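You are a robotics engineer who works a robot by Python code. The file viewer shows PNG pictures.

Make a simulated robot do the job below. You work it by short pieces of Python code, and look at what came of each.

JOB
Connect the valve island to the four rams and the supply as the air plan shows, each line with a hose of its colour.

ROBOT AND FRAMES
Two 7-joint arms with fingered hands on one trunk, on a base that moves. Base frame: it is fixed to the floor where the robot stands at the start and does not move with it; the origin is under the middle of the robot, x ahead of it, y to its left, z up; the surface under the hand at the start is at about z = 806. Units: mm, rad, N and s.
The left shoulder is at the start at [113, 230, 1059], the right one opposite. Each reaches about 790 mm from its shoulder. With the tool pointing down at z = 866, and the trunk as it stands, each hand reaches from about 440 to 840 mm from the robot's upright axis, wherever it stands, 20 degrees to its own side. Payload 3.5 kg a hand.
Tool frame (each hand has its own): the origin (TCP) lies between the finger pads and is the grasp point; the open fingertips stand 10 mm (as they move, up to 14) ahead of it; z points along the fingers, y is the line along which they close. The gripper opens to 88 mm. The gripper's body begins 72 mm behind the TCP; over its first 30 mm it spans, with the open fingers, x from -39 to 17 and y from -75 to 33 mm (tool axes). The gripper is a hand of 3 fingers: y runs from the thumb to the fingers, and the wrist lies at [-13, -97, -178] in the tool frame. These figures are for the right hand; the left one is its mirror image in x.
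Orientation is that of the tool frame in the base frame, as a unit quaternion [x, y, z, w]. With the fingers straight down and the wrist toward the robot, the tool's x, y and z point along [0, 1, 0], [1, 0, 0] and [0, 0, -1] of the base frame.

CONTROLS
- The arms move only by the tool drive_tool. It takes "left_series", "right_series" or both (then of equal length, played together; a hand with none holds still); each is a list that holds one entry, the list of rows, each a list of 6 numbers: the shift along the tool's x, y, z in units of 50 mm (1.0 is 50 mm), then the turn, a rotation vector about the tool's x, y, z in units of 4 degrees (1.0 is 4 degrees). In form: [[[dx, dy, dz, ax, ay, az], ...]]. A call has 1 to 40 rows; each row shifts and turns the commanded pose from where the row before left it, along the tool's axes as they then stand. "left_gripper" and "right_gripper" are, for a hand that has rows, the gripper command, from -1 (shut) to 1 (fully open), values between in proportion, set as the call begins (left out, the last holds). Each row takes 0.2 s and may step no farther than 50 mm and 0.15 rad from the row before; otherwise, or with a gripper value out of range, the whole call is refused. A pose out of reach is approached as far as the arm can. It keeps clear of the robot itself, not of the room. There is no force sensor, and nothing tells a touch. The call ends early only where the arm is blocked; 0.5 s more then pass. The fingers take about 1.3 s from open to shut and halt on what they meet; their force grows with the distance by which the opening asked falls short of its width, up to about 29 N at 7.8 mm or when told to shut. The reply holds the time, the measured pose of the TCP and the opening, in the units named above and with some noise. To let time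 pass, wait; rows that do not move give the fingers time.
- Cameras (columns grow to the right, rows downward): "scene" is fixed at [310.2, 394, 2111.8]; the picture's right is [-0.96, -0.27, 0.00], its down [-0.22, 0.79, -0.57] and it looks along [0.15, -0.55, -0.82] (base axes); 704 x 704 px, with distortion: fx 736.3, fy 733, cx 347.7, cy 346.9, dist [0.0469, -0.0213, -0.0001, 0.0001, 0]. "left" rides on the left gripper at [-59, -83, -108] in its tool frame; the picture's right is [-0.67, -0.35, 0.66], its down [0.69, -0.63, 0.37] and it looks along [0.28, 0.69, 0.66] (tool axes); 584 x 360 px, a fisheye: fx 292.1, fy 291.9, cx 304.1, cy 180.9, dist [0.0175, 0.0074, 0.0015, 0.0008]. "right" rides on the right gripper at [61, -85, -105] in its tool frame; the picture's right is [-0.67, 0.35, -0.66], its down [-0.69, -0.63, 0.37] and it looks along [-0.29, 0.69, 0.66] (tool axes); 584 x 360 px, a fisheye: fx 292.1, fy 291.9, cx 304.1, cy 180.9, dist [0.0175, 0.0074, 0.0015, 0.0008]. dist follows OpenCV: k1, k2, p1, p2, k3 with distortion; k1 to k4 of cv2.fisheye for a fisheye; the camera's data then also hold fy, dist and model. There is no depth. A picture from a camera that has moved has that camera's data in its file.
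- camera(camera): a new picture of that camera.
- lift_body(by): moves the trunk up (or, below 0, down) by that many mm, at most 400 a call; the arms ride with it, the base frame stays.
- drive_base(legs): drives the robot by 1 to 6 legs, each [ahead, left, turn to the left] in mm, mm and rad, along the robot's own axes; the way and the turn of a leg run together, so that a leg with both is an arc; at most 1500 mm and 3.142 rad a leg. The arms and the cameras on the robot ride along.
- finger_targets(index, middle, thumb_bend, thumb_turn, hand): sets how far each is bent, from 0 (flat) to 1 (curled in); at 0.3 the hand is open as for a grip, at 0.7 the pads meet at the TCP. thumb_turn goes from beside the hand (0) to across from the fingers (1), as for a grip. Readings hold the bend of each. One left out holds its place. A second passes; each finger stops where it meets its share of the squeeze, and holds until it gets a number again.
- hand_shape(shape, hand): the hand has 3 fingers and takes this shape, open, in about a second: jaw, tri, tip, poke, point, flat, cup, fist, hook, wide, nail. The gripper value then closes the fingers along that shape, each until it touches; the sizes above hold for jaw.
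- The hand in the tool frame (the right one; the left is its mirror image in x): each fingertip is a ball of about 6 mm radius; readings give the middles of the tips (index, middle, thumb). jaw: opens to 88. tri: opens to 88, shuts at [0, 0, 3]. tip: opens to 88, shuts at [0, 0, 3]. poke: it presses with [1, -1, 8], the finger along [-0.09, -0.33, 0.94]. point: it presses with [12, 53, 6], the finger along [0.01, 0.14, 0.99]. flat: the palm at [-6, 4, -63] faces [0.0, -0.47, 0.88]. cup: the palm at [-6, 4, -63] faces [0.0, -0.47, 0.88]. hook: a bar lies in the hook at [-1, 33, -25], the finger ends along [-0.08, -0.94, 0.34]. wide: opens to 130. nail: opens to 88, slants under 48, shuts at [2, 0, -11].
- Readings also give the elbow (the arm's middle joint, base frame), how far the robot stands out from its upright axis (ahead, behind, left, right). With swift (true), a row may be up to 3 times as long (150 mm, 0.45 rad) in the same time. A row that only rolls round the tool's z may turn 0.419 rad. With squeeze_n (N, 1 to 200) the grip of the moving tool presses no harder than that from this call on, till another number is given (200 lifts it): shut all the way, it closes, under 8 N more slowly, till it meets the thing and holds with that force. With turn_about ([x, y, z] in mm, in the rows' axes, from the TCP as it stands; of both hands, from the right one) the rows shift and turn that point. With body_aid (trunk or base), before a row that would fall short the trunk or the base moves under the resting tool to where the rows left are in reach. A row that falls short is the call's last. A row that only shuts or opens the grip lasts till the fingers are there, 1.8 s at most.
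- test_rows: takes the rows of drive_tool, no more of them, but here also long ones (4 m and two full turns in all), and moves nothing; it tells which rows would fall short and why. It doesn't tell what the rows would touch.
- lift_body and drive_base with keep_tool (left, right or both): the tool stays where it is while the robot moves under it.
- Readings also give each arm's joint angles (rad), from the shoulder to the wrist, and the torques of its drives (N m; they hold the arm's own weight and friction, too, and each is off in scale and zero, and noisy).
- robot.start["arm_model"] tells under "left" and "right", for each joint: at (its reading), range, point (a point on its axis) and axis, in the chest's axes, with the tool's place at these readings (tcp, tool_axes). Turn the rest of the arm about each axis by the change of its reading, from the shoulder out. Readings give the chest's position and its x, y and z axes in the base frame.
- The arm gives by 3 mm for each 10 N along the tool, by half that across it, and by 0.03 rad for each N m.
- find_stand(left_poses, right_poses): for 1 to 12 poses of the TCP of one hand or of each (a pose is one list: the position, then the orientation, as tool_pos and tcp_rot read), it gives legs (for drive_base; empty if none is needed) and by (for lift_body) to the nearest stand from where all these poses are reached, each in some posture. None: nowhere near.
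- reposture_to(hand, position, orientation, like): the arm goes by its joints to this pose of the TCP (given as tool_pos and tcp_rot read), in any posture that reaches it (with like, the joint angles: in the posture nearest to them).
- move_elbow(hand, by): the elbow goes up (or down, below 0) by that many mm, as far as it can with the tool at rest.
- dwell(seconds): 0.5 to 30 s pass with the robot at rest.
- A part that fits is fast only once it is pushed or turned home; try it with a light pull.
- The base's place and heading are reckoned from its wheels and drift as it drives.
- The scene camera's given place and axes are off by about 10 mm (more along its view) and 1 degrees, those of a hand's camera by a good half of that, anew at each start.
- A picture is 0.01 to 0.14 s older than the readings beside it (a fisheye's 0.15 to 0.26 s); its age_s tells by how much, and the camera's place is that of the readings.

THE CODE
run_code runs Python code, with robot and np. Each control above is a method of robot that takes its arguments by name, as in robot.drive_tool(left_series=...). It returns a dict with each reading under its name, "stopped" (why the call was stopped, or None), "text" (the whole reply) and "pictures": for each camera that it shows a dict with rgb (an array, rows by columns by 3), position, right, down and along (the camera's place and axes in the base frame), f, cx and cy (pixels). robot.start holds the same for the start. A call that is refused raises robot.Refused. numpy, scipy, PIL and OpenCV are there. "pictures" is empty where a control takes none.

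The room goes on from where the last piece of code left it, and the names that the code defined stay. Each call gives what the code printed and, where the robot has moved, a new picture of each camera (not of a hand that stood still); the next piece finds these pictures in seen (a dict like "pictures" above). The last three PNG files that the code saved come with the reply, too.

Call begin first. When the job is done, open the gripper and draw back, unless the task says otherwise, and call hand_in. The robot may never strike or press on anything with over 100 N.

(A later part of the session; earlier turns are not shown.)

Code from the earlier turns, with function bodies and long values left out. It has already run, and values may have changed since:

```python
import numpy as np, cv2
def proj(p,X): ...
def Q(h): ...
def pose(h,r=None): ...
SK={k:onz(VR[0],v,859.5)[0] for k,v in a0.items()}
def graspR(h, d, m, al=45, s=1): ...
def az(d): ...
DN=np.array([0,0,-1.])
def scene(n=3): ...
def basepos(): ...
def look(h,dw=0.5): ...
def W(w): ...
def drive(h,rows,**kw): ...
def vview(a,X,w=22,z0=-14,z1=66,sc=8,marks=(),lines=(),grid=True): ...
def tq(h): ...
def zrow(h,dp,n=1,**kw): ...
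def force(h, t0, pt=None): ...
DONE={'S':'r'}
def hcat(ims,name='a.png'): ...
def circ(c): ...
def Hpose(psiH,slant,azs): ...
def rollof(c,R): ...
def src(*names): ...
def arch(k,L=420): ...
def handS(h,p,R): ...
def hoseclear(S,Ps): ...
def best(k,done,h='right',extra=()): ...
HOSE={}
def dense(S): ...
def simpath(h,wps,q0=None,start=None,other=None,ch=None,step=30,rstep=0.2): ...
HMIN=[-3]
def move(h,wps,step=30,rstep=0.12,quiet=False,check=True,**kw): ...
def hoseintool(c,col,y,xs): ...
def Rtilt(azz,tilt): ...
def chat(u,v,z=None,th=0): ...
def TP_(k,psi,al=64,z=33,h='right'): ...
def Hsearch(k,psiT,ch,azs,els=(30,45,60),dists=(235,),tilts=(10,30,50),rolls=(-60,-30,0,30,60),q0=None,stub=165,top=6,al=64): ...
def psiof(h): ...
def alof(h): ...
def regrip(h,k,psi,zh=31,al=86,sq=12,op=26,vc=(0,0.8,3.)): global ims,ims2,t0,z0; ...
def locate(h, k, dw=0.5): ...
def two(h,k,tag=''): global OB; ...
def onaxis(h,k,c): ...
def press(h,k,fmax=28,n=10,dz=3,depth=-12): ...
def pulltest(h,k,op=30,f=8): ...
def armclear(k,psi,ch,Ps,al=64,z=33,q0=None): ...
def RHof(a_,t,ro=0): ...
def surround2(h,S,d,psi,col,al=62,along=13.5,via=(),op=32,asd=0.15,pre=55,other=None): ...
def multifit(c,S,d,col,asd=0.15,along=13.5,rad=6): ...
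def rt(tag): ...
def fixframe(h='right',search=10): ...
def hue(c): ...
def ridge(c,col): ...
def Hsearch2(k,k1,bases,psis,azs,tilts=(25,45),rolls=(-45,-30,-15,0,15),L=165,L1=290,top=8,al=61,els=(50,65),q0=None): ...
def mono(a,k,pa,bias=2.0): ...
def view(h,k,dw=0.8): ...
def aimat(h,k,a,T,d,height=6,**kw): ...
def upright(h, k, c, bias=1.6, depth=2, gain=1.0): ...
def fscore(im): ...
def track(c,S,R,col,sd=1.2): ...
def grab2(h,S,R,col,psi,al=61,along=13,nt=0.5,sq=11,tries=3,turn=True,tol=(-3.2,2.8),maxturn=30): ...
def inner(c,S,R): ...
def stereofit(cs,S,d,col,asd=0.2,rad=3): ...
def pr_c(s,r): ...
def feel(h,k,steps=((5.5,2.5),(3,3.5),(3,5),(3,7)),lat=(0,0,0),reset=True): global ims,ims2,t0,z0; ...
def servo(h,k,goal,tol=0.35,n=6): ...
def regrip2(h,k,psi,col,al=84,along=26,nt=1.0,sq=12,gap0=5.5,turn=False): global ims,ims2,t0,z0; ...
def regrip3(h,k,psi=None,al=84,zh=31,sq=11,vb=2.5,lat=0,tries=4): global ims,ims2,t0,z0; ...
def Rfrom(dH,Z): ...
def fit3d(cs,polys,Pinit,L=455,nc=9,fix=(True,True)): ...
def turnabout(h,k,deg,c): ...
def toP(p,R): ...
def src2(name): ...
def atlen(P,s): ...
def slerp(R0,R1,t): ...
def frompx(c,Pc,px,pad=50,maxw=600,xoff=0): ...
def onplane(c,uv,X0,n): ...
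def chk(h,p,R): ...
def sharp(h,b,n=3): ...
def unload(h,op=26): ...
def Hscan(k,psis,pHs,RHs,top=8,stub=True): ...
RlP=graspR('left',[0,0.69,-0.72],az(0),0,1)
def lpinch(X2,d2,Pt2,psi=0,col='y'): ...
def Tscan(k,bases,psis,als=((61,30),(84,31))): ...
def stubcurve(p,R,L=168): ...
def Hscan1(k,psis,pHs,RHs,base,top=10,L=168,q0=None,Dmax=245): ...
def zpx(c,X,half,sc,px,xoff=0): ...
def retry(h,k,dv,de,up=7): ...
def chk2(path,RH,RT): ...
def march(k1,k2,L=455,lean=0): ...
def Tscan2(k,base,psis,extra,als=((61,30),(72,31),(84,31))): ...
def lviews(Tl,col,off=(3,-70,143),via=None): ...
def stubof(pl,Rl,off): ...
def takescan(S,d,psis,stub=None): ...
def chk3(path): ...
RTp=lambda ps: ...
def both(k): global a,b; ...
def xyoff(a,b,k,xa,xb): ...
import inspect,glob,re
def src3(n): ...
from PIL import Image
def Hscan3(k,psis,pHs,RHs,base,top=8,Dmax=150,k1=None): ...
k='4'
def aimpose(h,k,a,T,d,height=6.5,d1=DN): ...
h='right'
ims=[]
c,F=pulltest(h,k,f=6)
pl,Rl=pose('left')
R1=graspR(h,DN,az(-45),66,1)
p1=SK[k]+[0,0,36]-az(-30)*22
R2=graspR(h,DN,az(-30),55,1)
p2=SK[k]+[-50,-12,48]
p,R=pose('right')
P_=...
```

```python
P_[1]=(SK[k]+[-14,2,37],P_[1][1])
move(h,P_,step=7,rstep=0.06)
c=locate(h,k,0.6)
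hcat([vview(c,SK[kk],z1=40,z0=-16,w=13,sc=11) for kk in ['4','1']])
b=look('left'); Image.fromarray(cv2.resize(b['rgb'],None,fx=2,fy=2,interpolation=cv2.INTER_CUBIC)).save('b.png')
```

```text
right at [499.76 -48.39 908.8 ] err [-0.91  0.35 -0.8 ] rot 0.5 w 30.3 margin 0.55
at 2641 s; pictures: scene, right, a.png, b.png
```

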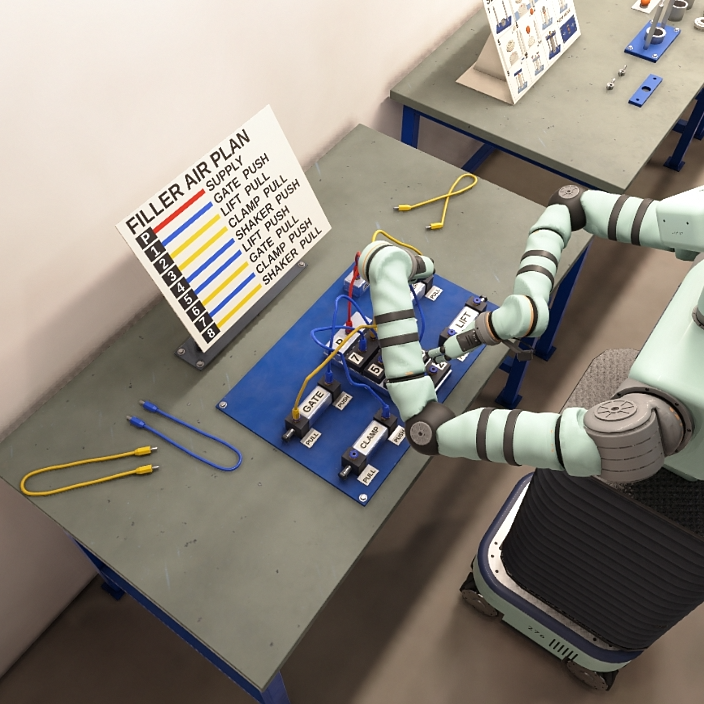

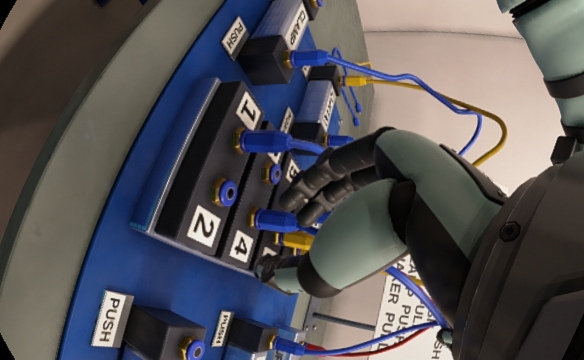

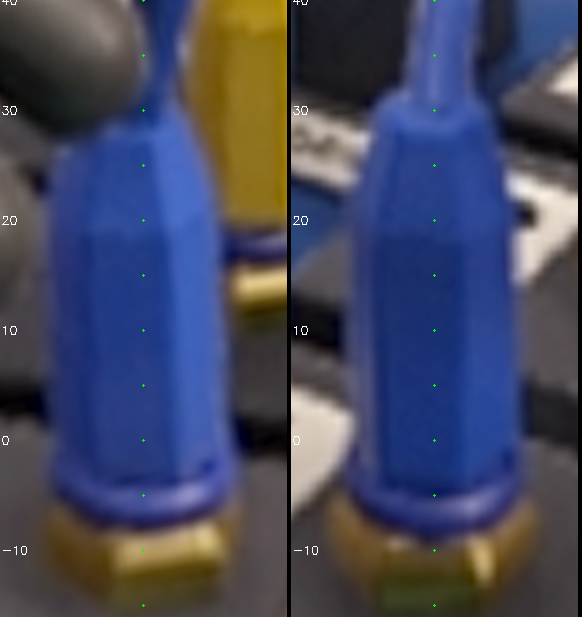

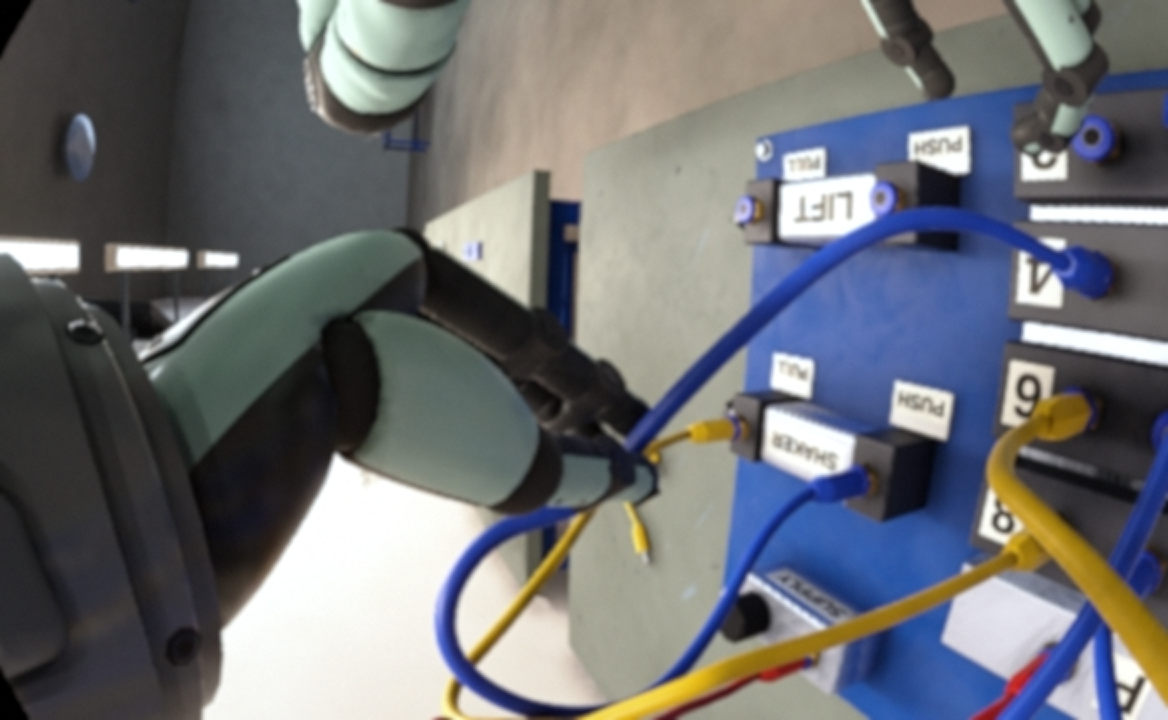

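```python
M=march('4','Ss',lean=0.0); X,dd=atlen(M,168); print(X,dd,M[:,2].max())
pl,Rl=pose('left'); print(pl,Rl[:,2],-Rl[:,0])
for pH,RH_ in [((590,-62,1048),RHof(150,45,0)),((598,-68,1045),RHof(150,40,0))]:
    chk('left',pH,RH_); print(RH_[:,2])
    for dist in (40,90,150): chk('left',np.array(pH)-RH_[:,2]*dist,RH_)
```

```text
[ 638.44 -109.9  1053.07] [ 0.29 -0.29 -0.91] 1094.5980161417951
[ 613.74  -84.36 1019.3 ] [ 0.43 -0.25 -0.87] [-0.75  0.44 -0.5 ]
[ 590.  -62. 1048.] e 0.0 m 0.72 env 159 {'8': 50, 'P': 104, '1': 93, '7': 102, '6': 58}
[ 0.61 -0.35 -0.71]
[ 565.51  -47.86 1076.28] e 0.0 m 0.62 env 178 {'8': 86, 'P': 133, '1': 119, '7': 132, '6': 91}
[ 534.89  -30.18 1111.64] e 0.0 m 0.51 env 202 {'8': 134, 'P': 174, '1': 158, '7': 173, '6': 108}
[ 498.14   -8.97 1154.07] e 0.0 m 0.42 env 238 {'8': 191, 'P': 227, '1': 203, '7': 205, '6': 142}
[ 598.  -68. 1045.] e 0.0 m 0.81 env 164 {'8': 40, 'P': 97, '1': 90, '7': 103, '6': 52}
[ 0.56 -0.32 -0.77]
[ 575.73  -55.14 1075.64] e 0.0 m 0.71 env 183 {'8': 75, 'P': 123, '1': 114, '7': 131, '6': 85}
[ 547.9   -39.07 1113.94] e 0.0 m 0.62 env 208 {'8': 121, 'P': 162, '1': 151, '7': 172, '6': 109}
[ 514.5   -19.79 1159.91] e 0.0 m 0.53 env 243 {'8': 178, 'P': 213, '1': 197, '7': 208, '6': 142}
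at 2641 s; pictures: none, as the robot has not moved
```

```python
RH_=RHof(150,42,0); pH=np.array([597,-67,1044.])
move('left',[(pH,RH_)],step=6,rstep=0.05)
drive('left',[[0]*6]*3,grip=W(36),squeeze_n=200)
move('left',[(pH-RH_[:,2]*45,RH_)],step=8)
b=look('left'); Image.fromarray(cv2.resize(b['rgb'],None,fx=2,fy=2,interpolation=cv2.INTER_CUBIC)).save('b.png')
```

```text
left at [ 595.25  -66.68 1045.  ] err [-1.75  0.32  1.  ] rot 0.1 w 0.1 margin 0.77
left at [ 573.59  -50.81 1078.6 ] err [2.67 1.13 1.16] rot 0.2 w 35.4 margin 0.67
at 2646 s; pictures: scene, left, b.png
```

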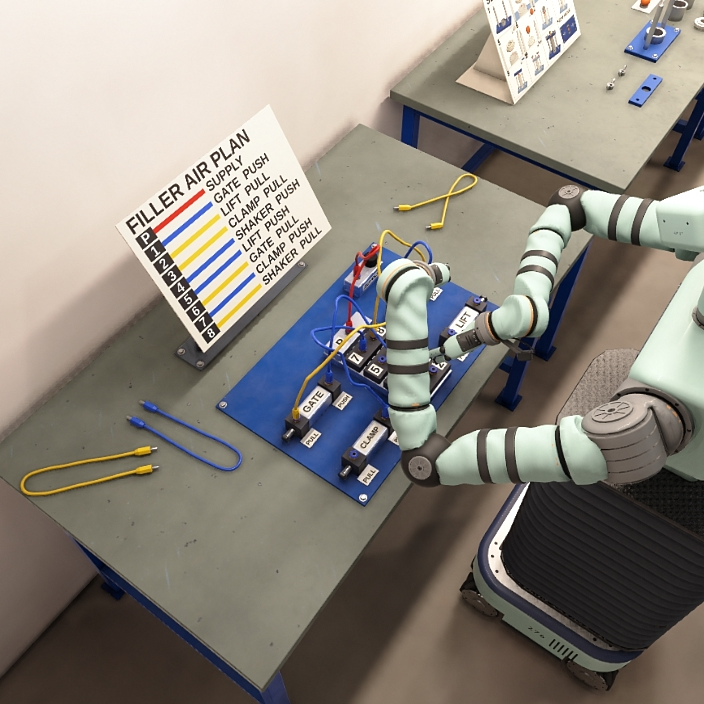

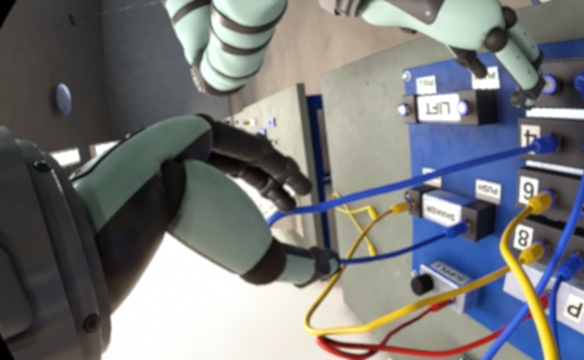

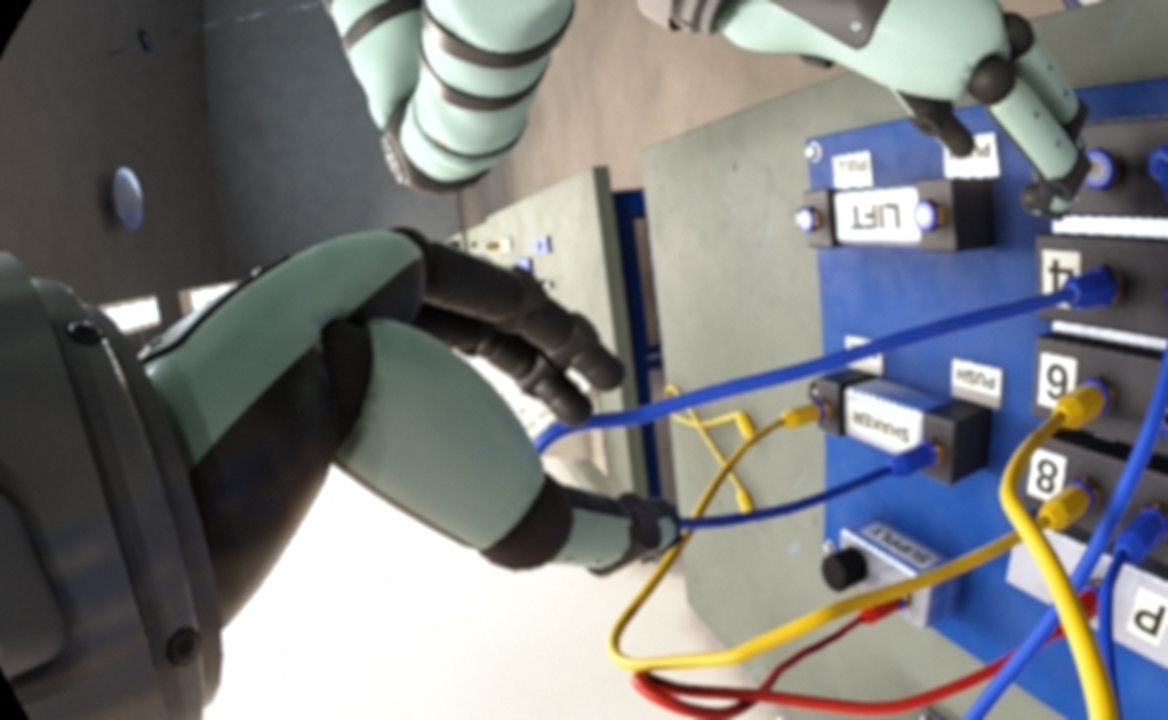

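```python
move('left',[(pH-RH_[:,2]*100,RH_),(np.array([520,40,1180.]),RH_)],step=14)
move('right',[(np.array([470,-60,935.]),graspR(h,DN,az(-25),55,1)),(np.array([470,-60,1000.]),graspR(h,DN,az(-35),50,1))],step=14)
a=look('right'); b=look('left'); s=scene(2)
Image.fromarray(cv2.resize(a['rgb'],None,fx=2,fy=2,interpolation=cv2.INTER_CUBIC)).save('a.png')
Image.fromarray(cv2.resize(b['rgb'],None,fx=2,fy=2,interpolation=cv2.INTER_CUBIC)).save('b.png')
Image.fromarray(cv2.resize(s['rgb'][200:450,270:520],None,fx=4,fy=4,interpolation=cv2.INTER_CUBIC)).save('c.png')
```

```text
left at [ 518.31   40.05 1180.6 ] err [-1.69  0.05  0.6 ] rot 0.1 w 35.4 margin 0.37
right at [ 470.42  -60.43 1002.3 ] err [ 0.42 -0.43  2.3 ] rot 0.3 w 30.3 margin 0.43
at 2652 s; pictures: scene, right, left, a.png, b.png, c.png
```

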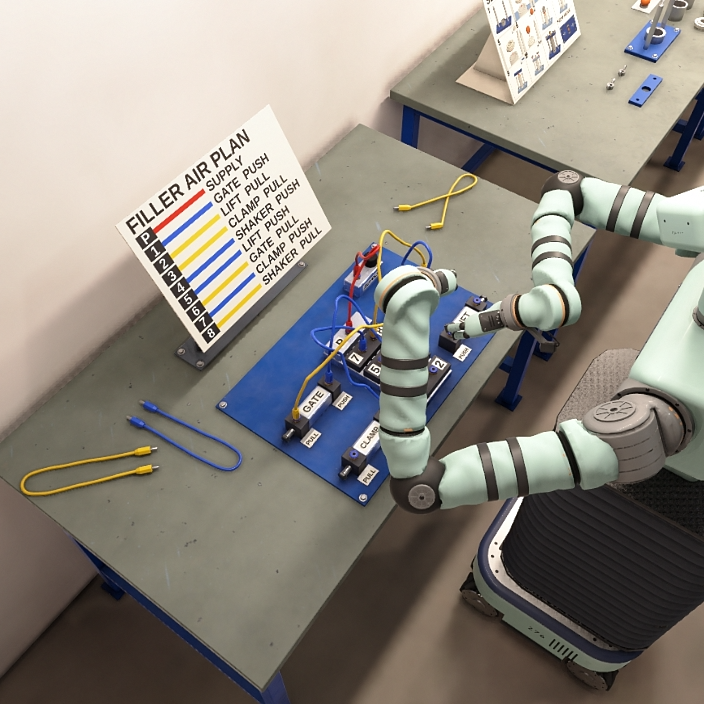

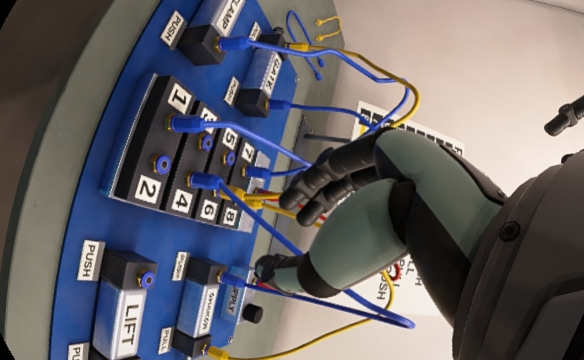

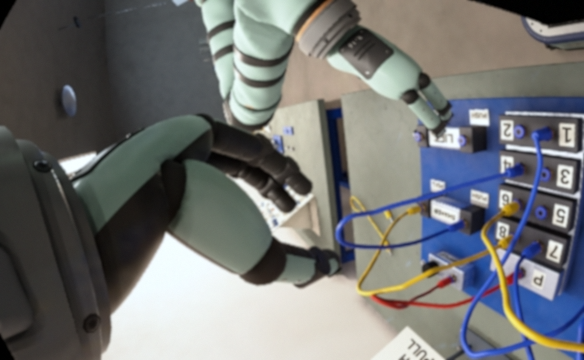

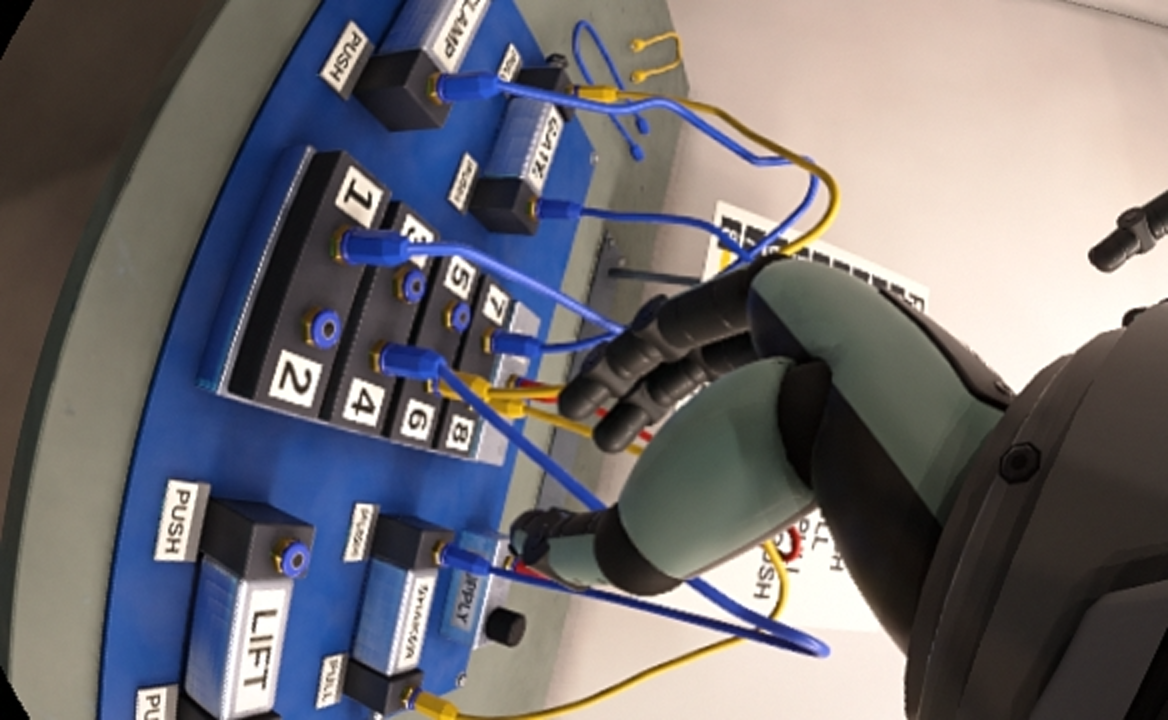

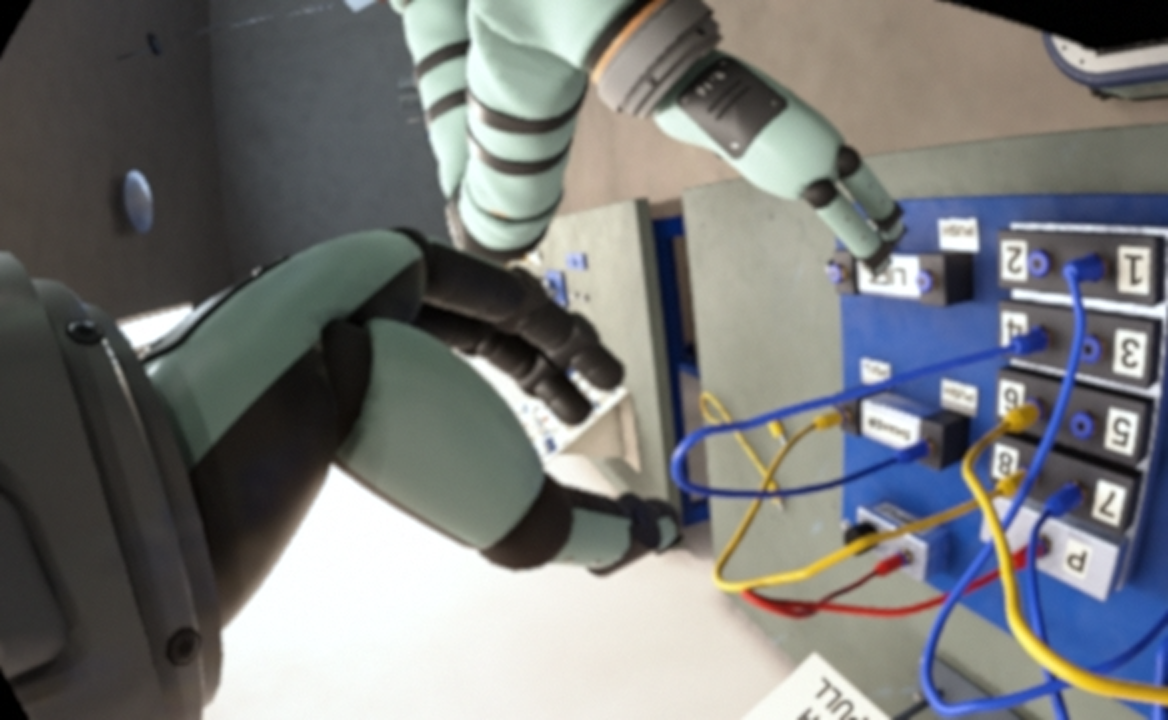

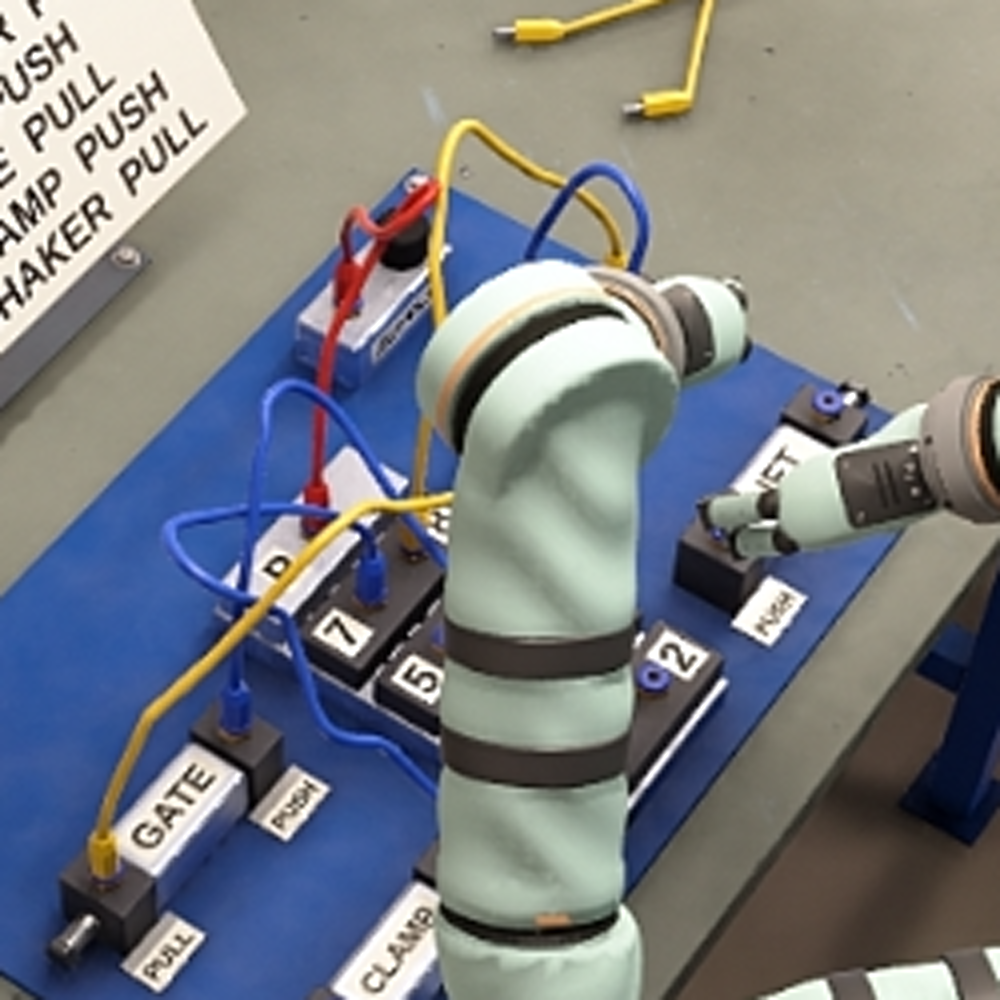

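```python
import subprocess,dis
print(subprocess.run("grep -n -A16 'def fit3d' lib*.py | head -60; grep -n -A22 'def lpinch' lib*.py | tail -30; grep -n -A14 'def lviews' lib*.py | tail -16; grep -n -A22 'def tablepinch' lib*.py | tail -24; grep -n -A22 'def hosefit' lib*.py | tail -24",shell=True,capture_output=True,text=True).stdout)
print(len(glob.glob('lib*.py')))
```

```text
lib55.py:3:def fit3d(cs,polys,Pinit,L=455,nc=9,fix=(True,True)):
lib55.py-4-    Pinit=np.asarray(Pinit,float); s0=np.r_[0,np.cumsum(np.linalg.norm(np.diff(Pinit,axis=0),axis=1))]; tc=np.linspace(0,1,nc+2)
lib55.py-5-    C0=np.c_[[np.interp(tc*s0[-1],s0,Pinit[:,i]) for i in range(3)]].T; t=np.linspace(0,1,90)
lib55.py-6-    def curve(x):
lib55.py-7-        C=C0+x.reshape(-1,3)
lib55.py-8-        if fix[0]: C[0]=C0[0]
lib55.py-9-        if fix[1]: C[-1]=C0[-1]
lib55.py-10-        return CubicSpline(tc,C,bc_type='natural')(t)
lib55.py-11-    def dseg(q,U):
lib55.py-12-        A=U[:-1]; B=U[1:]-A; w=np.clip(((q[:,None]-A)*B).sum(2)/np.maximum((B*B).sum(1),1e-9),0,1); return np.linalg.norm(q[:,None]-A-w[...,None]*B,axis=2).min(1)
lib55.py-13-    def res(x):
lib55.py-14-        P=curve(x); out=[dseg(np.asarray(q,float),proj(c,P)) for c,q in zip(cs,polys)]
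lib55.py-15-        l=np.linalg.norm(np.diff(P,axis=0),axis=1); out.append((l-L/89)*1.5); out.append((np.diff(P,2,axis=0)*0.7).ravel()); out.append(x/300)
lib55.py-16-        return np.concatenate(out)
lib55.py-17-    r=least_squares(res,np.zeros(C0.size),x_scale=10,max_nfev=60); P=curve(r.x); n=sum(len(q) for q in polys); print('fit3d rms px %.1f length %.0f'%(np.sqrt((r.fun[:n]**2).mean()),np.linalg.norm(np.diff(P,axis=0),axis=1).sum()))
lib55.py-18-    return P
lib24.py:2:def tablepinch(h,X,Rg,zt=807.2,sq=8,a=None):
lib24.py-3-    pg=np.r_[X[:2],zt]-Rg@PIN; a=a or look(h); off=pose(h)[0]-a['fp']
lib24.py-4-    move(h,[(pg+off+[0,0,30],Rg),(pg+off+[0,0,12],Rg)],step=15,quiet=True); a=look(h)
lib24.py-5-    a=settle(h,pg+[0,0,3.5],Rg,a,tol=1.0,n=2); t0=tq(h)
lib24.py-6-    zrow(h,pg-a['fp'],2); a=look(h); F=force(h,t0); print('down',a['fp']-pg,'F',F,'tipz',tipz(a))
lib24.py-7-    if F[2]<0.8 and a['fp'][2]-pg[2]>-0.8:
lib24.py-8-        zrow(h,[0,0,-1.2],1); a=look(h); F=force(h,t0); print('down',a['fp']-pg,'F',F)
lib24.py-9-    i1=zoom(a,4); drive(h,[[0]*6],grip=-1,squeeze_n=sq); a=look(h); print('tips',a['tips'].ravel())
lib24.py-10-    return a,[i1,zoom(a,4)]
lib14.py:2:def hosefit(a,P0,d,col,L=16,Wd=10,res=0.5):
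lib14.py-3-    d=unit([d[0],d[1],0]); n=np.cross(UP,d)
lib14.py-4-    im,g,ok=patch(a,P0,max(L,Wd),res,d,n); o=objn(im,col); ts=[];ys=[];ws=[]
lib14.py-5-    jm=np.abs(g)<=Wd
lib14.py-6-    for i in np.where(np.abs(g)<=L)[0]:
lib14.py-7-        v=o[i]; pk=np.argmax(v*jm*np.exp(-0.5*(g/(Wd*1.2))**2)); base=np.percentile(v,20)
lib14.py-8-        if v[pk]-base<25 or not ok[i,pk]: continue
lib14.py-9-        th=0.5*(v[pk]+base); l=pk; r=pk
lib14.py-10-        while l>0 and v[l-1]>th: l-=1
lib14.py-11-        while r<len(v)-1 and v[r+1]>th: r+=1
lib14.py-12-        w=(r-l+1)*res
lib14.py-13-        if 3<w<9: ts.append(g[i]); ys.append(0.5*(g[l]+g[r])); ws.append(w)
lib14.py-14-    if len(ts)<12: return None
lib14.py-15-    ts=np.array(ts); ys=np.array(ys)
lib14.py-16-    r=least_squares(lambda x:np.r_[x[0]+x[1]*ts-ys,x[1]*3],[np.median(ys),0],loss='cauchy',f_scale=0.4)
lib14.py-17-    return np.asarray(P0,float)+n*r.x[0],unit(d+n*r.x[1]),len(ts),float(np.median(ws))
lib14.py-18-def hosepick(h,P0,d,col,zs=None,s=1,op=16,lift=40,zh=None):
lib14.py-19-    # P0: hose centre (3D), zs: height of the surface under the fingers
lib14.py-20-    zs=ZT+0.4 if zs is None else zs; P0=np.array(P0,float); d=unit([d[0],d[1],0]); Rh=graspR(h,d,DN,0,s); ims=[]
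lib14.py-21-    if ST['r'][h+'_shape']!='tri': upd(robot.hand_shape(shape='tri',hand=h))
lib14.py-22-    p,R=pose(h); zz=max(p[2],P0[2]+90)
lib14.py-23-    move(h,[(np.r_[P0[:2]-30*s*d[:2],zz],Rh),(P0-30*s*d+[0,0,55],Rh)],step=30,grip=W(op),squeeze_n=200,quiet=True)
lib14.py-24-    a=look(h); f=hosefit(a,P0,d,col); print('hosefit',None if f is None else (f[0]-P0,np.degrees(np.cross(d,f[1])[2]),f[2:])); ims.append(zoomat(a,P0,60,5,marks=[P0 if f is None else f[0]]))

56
at 2652 s; pictures: none, as the robot has not moved
```

```python
pa=np.array([(440,368),(520,440),(600,507),(690,582),(750,618),(810,637),(826,652),(800,650),(740,632),(640,607),(560,587),(490,568)])/2
pb=np.array([(1012,347),(900,380),(800,408),(720,428),(690,440),(678,470),(700,490),(760,494),(830,483),(895,460)])/2
ps=np.array([(530,258),(560,205),(600,170),(630,190),(643,240),(635,272)])/4+[270,200]-0.375
M=march('4','Ss')
if np.linalg.norm(M[0]-SK['4'])>60: M=M[::-1]
P4=fit3d([a,b,s],[pa,pb,ps],M); print(P4[::9].round(0)); HOSE['4']=P4
def over(c,keys=None,sc=2):
    im=cv2.resize(c['rgb'],None,fx=sc,fy=sc,interpolation=cv2.INTER_CUBIC)
    for kk,P in HOSE.items():
        if keys and kk not in keys: continue
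        for q in (proj(c,np.asarray(P))+0.5)*sc: cv2.circle(im,(int(q[0]),int(q[1])),1,(0,255,0),-1)
    return im
Image.fromarray(over(a)).save('a.png'); Image.fromarray(over(b)).save('b.png')
print({kk:np.asarray(v).shape for kk,v in HOSE.items()}); print(np.asarray(HOSE['1'])[::8].round(0))
```

```text
fit3d rms px 1.4 length 470
[[ 556.  -29.  892.]
 [ 565.  -50.  933.]
 [ 571.  -71.  975.]
 [ 578.  -87. 1020.]
 [ 580. -102. 1065.]
 [ 606. -121. 1092.]
 [ 637. -123. 1059.]
 [ 644. -108. 1017.]
 [ 661. -134.  980.]
 [ 665. -133.  933.]]
{'8': (49, 3), 'P': (49, 3), '1': (90, 3), '7': (90, 3), '6': (90, 3), '4': (90, 3)}
[[ 667.  110.  890.]
 [ 668.  101.  930.]
 [ 672.   93.  970.]
 [ 670.   87. 1012.]
 [ 685.   65. 1040.]
 [ 694.   30. 1033.]
 [ 677.   15. 1001.]
 [ 648.   25.  973.]
 [ 614.   31.  952.]
 [ 579.   30.  929.]
 [ 544.   26.  908.]
 [ 510.    8.  893.]]
at 2652 s; pictures: a.png, b.png
```

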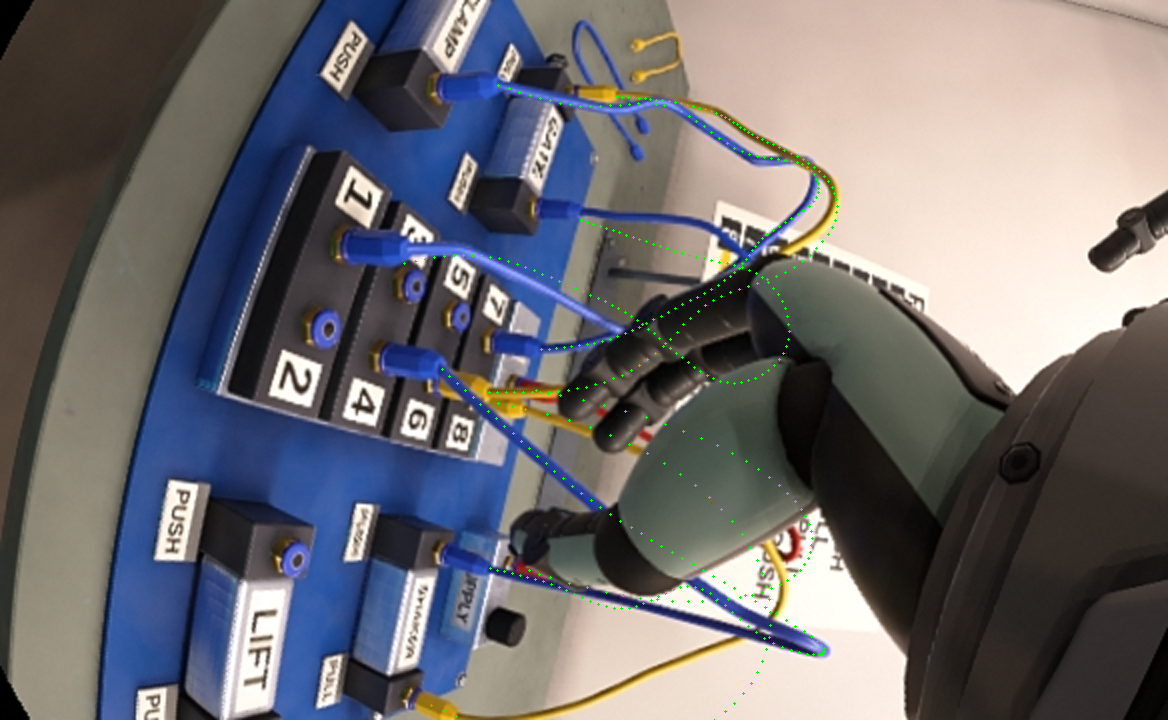

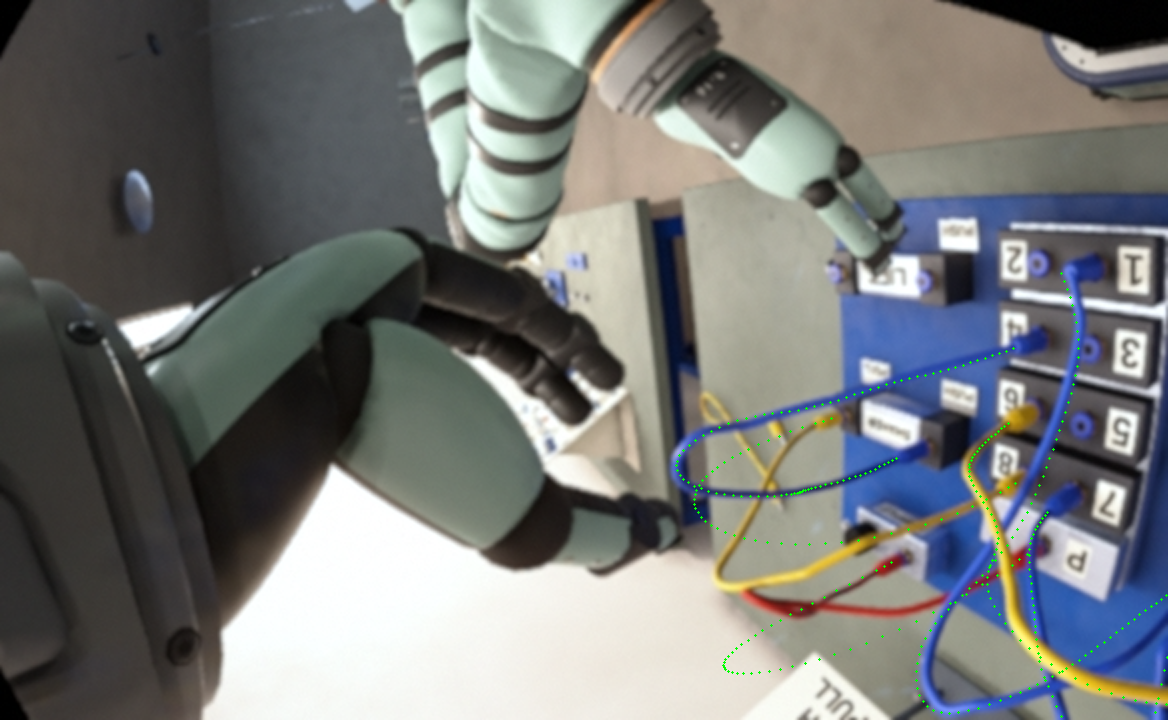

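```python
S4=lambda L:np.array(L)/4+[270,200]-0.375
P1=fit3d([a,b,s],[np.array([(405,250),(460,250),(540,285),(620,330),(582,212),(640,218),(700,222),(745,250)])/2,np.array([(1072,272),(1082,330),(1070,390),(1040,460),(1000,530),(950,600),(928,660),(945,708),(1000,705),(1100,665),(1160,620)])/2,S4([(237,682),(240,600),(255,480),(270,400),(295,385),(330,405),(380,470),(440,555)])],np.r_[[SK['Gs']+[0,0,30]],np.asarray(HOSE['1'])[1:-1],[SK['1']+[0,0,30]]],nc=11)
print(P1[::6].round(0))
P8=fit3d([a,b,s],[np.array([(525,410),(590,435),(765,545),(785,580),(770,620),(700,655),(600,695),(520,714),(460,714)])/2,np.array([(995,495),(900,525),(810,572),(740,585),(718,575),(750,520),(785,450),(815,425)])/2,S4([(415,510),(425,420),(438,300),(440,200),(455,135),(475,125),(530,170),(590,205),(615,250)])],HOSE['8'])
print(P8[::9].round(0)); print(np.asarray(HOSE['7'])[::8].round(0)); print(np.asarray(HOSE['6'])[::8].round(0))
```

```text
fit3d rms px 0.5 length 455
[[ 667.  116.  890.]
 [ 666.  113.  920.]
 [ 663.  116.  951.]
 [ 661.  111.  980.]
 [ 663.   98. 1008.]
 [ 674.   82. 1032.]
 [ 687.   56. 1041.]
 [ 689.   31. 1027.]
 [ 676.   17. 1004.]
 [ 654.   16.  982.]
 [ 632.   20.  961.]
 [ 608.   23.  942.]
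 [ 583.   26.  925.]
 [ 556.   27.  909.]
 [ 529.   22.  898.]]
fit3d rms px 0.7 length 485
[[ 656.  -30.  872.]
 [ 658.  -33.  921.]
 [ 660.  -49.  967.]
 [ 673.  -65. 1012.]
 [ 685.  -81. 1056.]
 [ 696. -124. 1068.]
 [ 696. -156. 1032.]
 [ 686. -184.  993.]
 [ 674. -213.  955.]
 [ 665. -234.  912.]]
[[ 656.   10.  892.]
 [ 657.   22.  931.]
 [ 668.   47.  961.]
 [ 670.   74.  993.]
 [ 685.  108. 1009.]
 [ 689.  139. 1033.]
 [ 660.  152. 1049.]
 [ 627.  145. 1028.]
 [ 605.  138.  996.]
 [ 581.  146.  962.]
 [ 558.  126.  929.]
 [ 531.  118.  894.]]
[[ 606.  -29.  892.]
 [ 606.  -21.  932.]
 [ 606.   -3.  969.]
 [ 610.   30.  993.]
 [ 610.   55. 1025.]
 [ 607.   82. 1056.]
 [ 612.  120. 1058.]
 [ 625.  149. 1032.]
 [ 639.  173. 1001.]
 [ 655.  200.  974.]
 [ 661.  214.  935.]
 [ 667.  222.  894.]]
at 2652 s; pictures: none, as the robot has not moved
```

```python
HOSE['1']=P1; HOSE['8']=P8
pl,Rl=pose('left'); pLp=np.array([500,200,1230.])
chk('left',pLp,Rl)
for psi,al in [(-20,61),(-40,61),(-40,72),(-20,72)]:
    R_=graspR('right',DN,az(psi),al,1); print(psi,al)
    for p_ in [(545,-5,965),(578,2,915),(578,45,910),(578,80,905)]: chk('right',p_,R_)
```

```text
[ 500.  200. 1230.] e 24.5 m 0.05 env 324 {'8': 355, 'P': 353, '1': 275, '7': 225, '6': 205, '4': 326}
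-20 61
[545.  -5. 965.] e 0.0 m 0.76 env 92 {'8': 108, 'P': 145, '1': 37, '7': 95, '6': 42, '4': 33}
[578.   2. 915.] e 0.0 m 0.69 env 42 {'8': 76, 'P': 112, '1': -4, '7': 57, '6': 23, '4': 10}
[578.  45. 910.] e 0.0 m 0.56 env 37 {'8': 91, 'P': 127, '1': -3, '7': 35, '6': 39, '4': 45}
[578.  80. 905.] e 0.0 m 0.44 env 33 {'8': 112, 'P': 139, '1': 22, '7': 5, '6': 46, '4': 69}
-40 61
[545.  -5. 965.] e 0.0 m 0.66 env 92 {'8': 100, 'P': 137, '1': 35, '7': 91, '6': 31, '4': 40}
[578.   2. 915.] e 0.0 m 0.58 env 42 {'8': 70, 'P': 104, '1': -9, '7': 47, '6': 18, '4': 11}
[578.  45. 910.] e 0.0 m 0.44 env 37 {'8': 98, 'P': 122, '1': -7, '7': 36, '6': 40, '4': 47}
[578.  80. 905.] e 0.0 m 0.31 env 34 {'8': 120, 'P': 143, '1': 24, '7': 4, '6': 53, '4': 80}
-40 72
[545.  -5. 965.] e 0.0 m 0.71 env 92 {'8': 101, 'P': 133, '1': 35, '7': 89, '6': 27, '4': 40}
[578.   2. 915.] e 0.0 m 0.63 env 42 {'8': 71, 'P': 100, '1': -12, '7': 44, '6': 7, '4': 11}
[578.  45. 910.] e 0.0 m 0.49 env 37 {'8': 99, 'P': 120, '1': -7, '7': 46, '6': 26, '4': 47}
[578.  80. 905.] e 0.0 m 0.37 env 34 {'8': 120, 'P': 144, '1': 25, '7': 13, '6': 35, '4': 72}
-20 72
[545.  -5. 965.] e 0.0 m 0.77 env 92 {'8': 108, 'P': 144, '1': 37, '7': 96, '6': 38, '4': 34}
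[578.   2. 915.] e 0.0 m 0.70 env 42 {'8': 76, 'P': 111, '1': -5, '7': 55, '6': 16, '4': 10}
[578.  45. 910.] e 0.0 m 0.57 env 37 {'8': 91, 'P': 127, '1': -3, '7': 38, '6': 24, '4': 40}
[578.  80. 905.] e 0.0 m 0.45 env 33 {'8': 113, 'P': 140, '1': 22, '7': 11, '6': 27, '4': 50}
at 2652 s; pictures: none, as the robot has not moved
```

```python
R_=graspR('right',DN,az(-20),66,1); pLp=np.array([560,130,1215.])
P_=[(np.array(x,float),R_) for x in [(515,-20,990),(552,-6,948),(572,2,912),(576,40,906),(578,72,903)]]
chk3([(pLp,Rl,*w) for w in P_])
move('left',[(pLp,Rl)],step=15)
HMIN[0]=-40
move('right',P_[:3],step=8,rstep=0.06,grip=W(8),squeeze_n=8)
t0=tq('right'); a=look('right'); i0=cv2.resize(a['rgb'],None,fx=1.0,fy=1.0)
move('right',P_[3:4],step=6); a=look('right'); i1=a['rgb'].copy(); print(force('right',t0))
Image.fromarray(np.hstack([i0,i1])).save('a.png')
```

```text
[ 560.  130. 1215.] [515. -20. 990.] e 0 0 m 0.13 0.67 other 160 (149, '6') (58, '4') D 262 stub 130
[ 560.  130. 1215.] [552.  -6. 948.] e 0 0 m 0.13 0.76 other 157 (149, '6') (20, '1') D 286 stub 129
[ 560.  130. 1215.] [572.   2. 912.] e 0 0 m 0.13 0.70 other 166 (149, '6') (-4, '1') D 315 stub 142
[ 560.  130. 1215.] [576.  40. 906.] e 0 0 m 0.13 0.58 other 141 (149, '6') (1, '1') D 308 stub 114
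[ 560.  130. 1215.] [578.  72. 903.] e 0 0 m 0.13 0.47 other 123 (149, '6') (13, '7') D 303 stub 86
left at [ 560.28  130.33 1212.6 ] err [ 0.28  0.33 -2.4 ] rot 0.2 w 35.4 margin 0.13
right at [572.55   0.41 913.2 ] err [ 0.55 -1.59  1.2 ] rot 0.5 w 7.2 margin 0.68
right at [575.06  40.58 906.3 ] err [-0.94  0.58  0.3 ] rot 0.1 w 8.0 margin 0.55
[ 0.24  0.3  -1.12]
at 2662 s; pictures: scene, right, left, a.png
```

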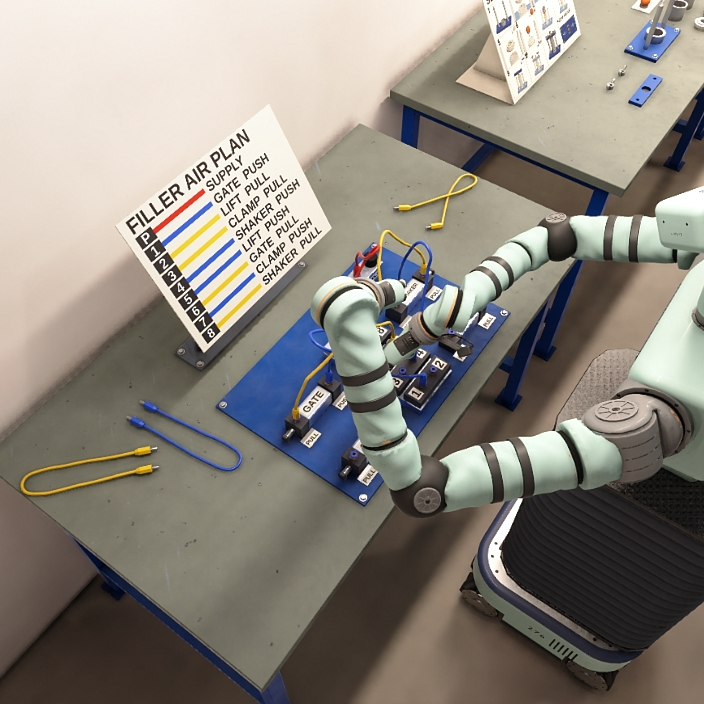

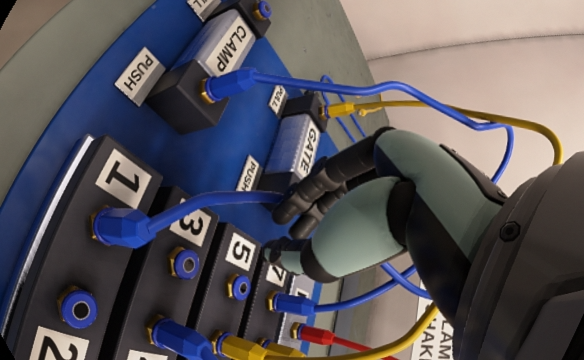

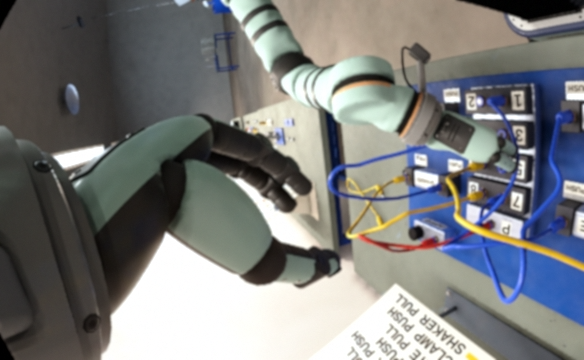

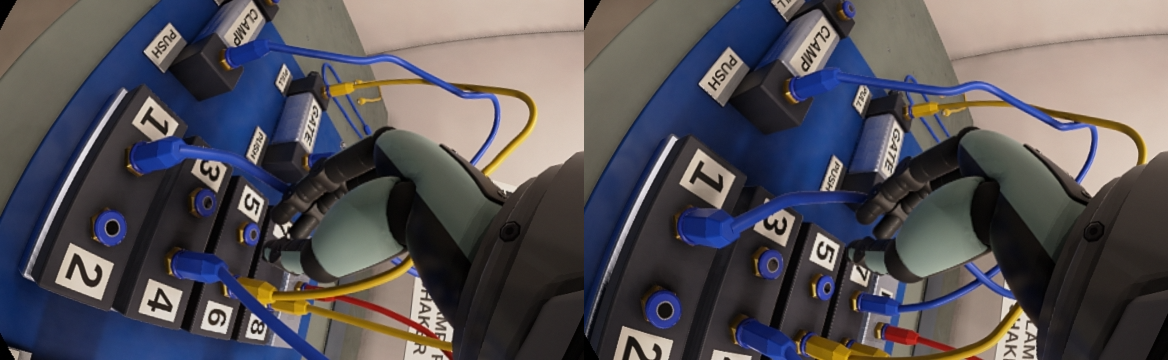

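```python
move('right',[(np.array([577,55,895.]),R_),(np.array([578,76,893.]),R_)],step=6); a=look('right'); i0=a['rgb'].copy(); print(force('right',t0)); b=look('left'); j0=b['rgb'].copy()
move('right',[(np.array([575,30,900.]),R_),(np.array([565,5,920.]),R_),P_[1],P_[0]],step=8); a=look('right',1.0); b=look('left')
Image.fromarray(np.vstack([np.hstack([i0,a['rgb']]),np.hstack([j0,b['rgb']])])).save('a.png')
```

```text
right at [577.28  78.08 893.2 ] err [-0.72  2.08  0.2 ] rot 0.2 w 7.8 margin 0.42
[-0.47 -1.6   0.24]
right at [515.99 -22.23 988.2 ] err [ 0.99 -2.23 -1.8 ] rot 0.2 w 7.1 margin 0.65
at 2672 s; pictures: scene, right, a.png
```

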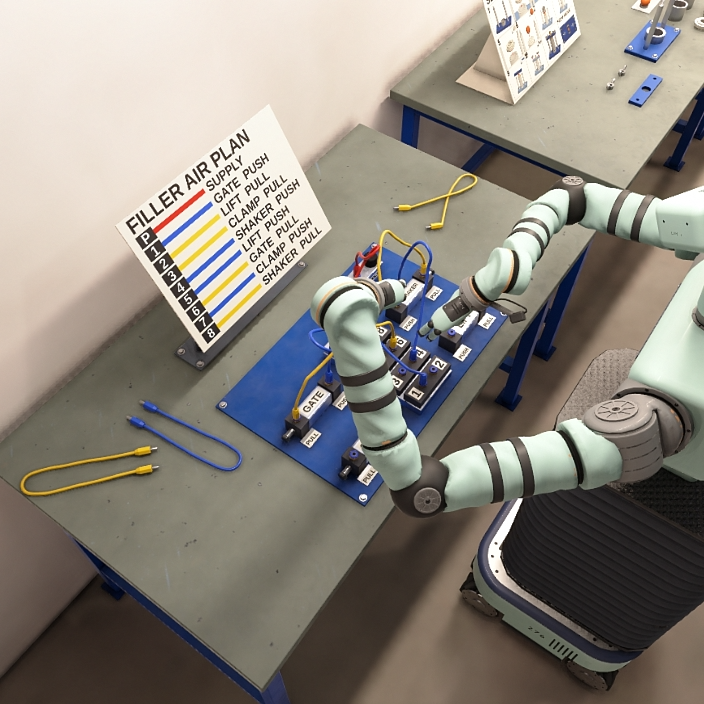

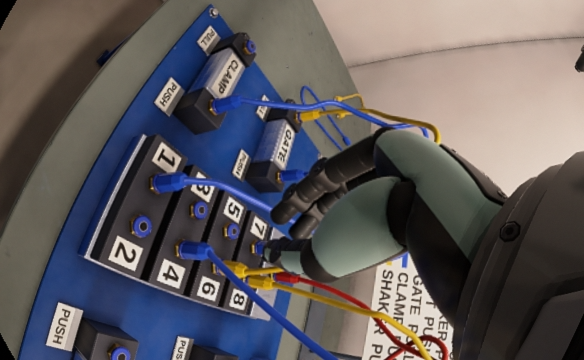

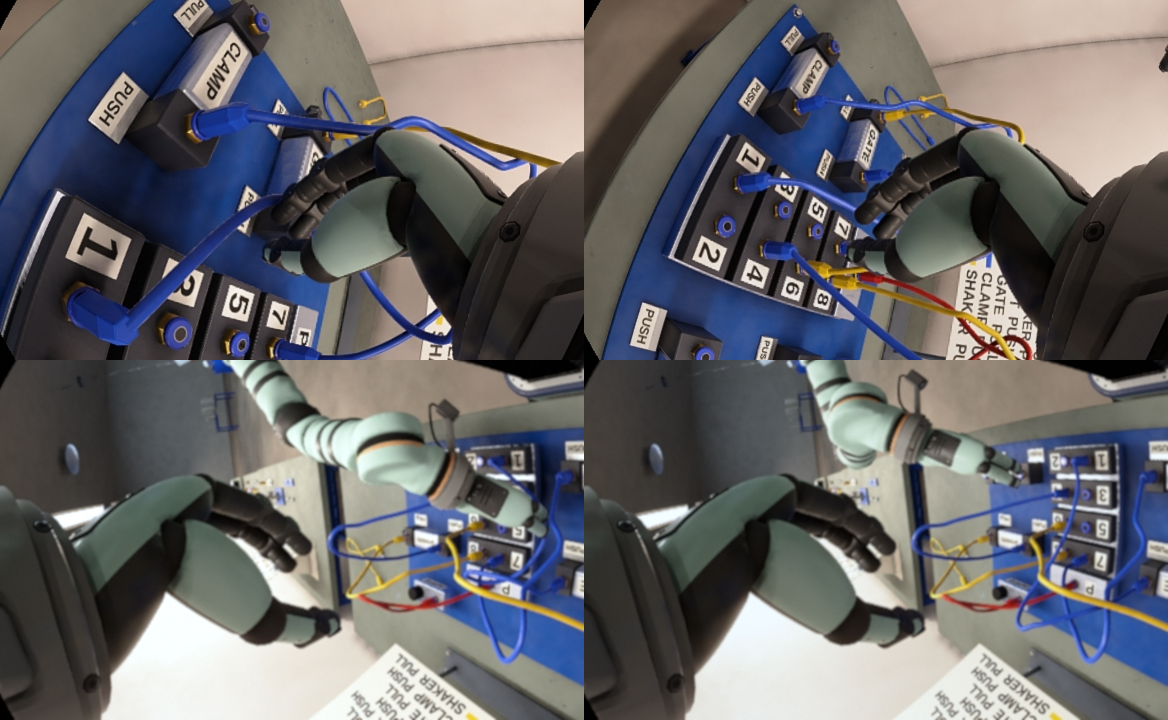

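```python
HMIN[0]=-3
print(RlP, Q('left')); bp=basepos()[0]
pLk=np.array([bp[0]+530,bp[1]+290,1150.]); chk('left',pLk+[0,0,60],RlP); chk('left',pLk,RlP)
print(simpath('left',[(pLk+[0,0,60],RlP)]))
Rdn=graspR('right',az(0),DN,0,1); print(Rdn); Rdn2=graspR('right',az(180),DN,0,1); print(Rdn2)
for R_ in (Rdn,Rdn2): chk('right',(560,-200,1180),R_)
```

```text
[[-0.    0.    1.  ]
 [-0.69 -0.72  0.  ]
 [ 0.72 -0.69  0.  ]] [ 1.14  1.09 -0.05  1.56  2.73 -2.12 -0.77]
[ 588.46  151.61 1210.  ] e 0.0 m 0.36 env 244 {'8': 254, 'P': 247, '1': 178, '7': 149, '6': 117, '4': 241}
[ 588.46  151.61 1150.  ] e 0.0 m 0.30 env 201 {'8': 227, 'P': 219, '1': 132, '7': 96, '6': 64, '4': 218}
{'err': 0.0, 'margin': 0.3, 'env': 233.03, 'other': 155.86, 'hose': 117.43, 'q': array([ 0.79,  1.  ,  0.17,  2.15,  1.71, -1.7 , -1.41])}
[[ 1.  0.  0.]
 [ 0. -1.  0.]
 [ 0.  0. -1.]]
[[-1.  0.  0.]
 [ 0.  1.  0.]
 [ 0.  0. -1.]]
[ 560. -200. 1180.] e 31.5 m 0.05 env 245 {'8': 171, 'P': 217, '1': 274, '7': 318, '6': 263, '4': 100}
[ 560. -200. 1180.] e 0.0 m 0.33 env 279 {'8': 171, 'P': 215, '1': 274, '7': 318, '6': 263, '4': 100}
at 2672 s; pictures: none, as the robot has not moved
```

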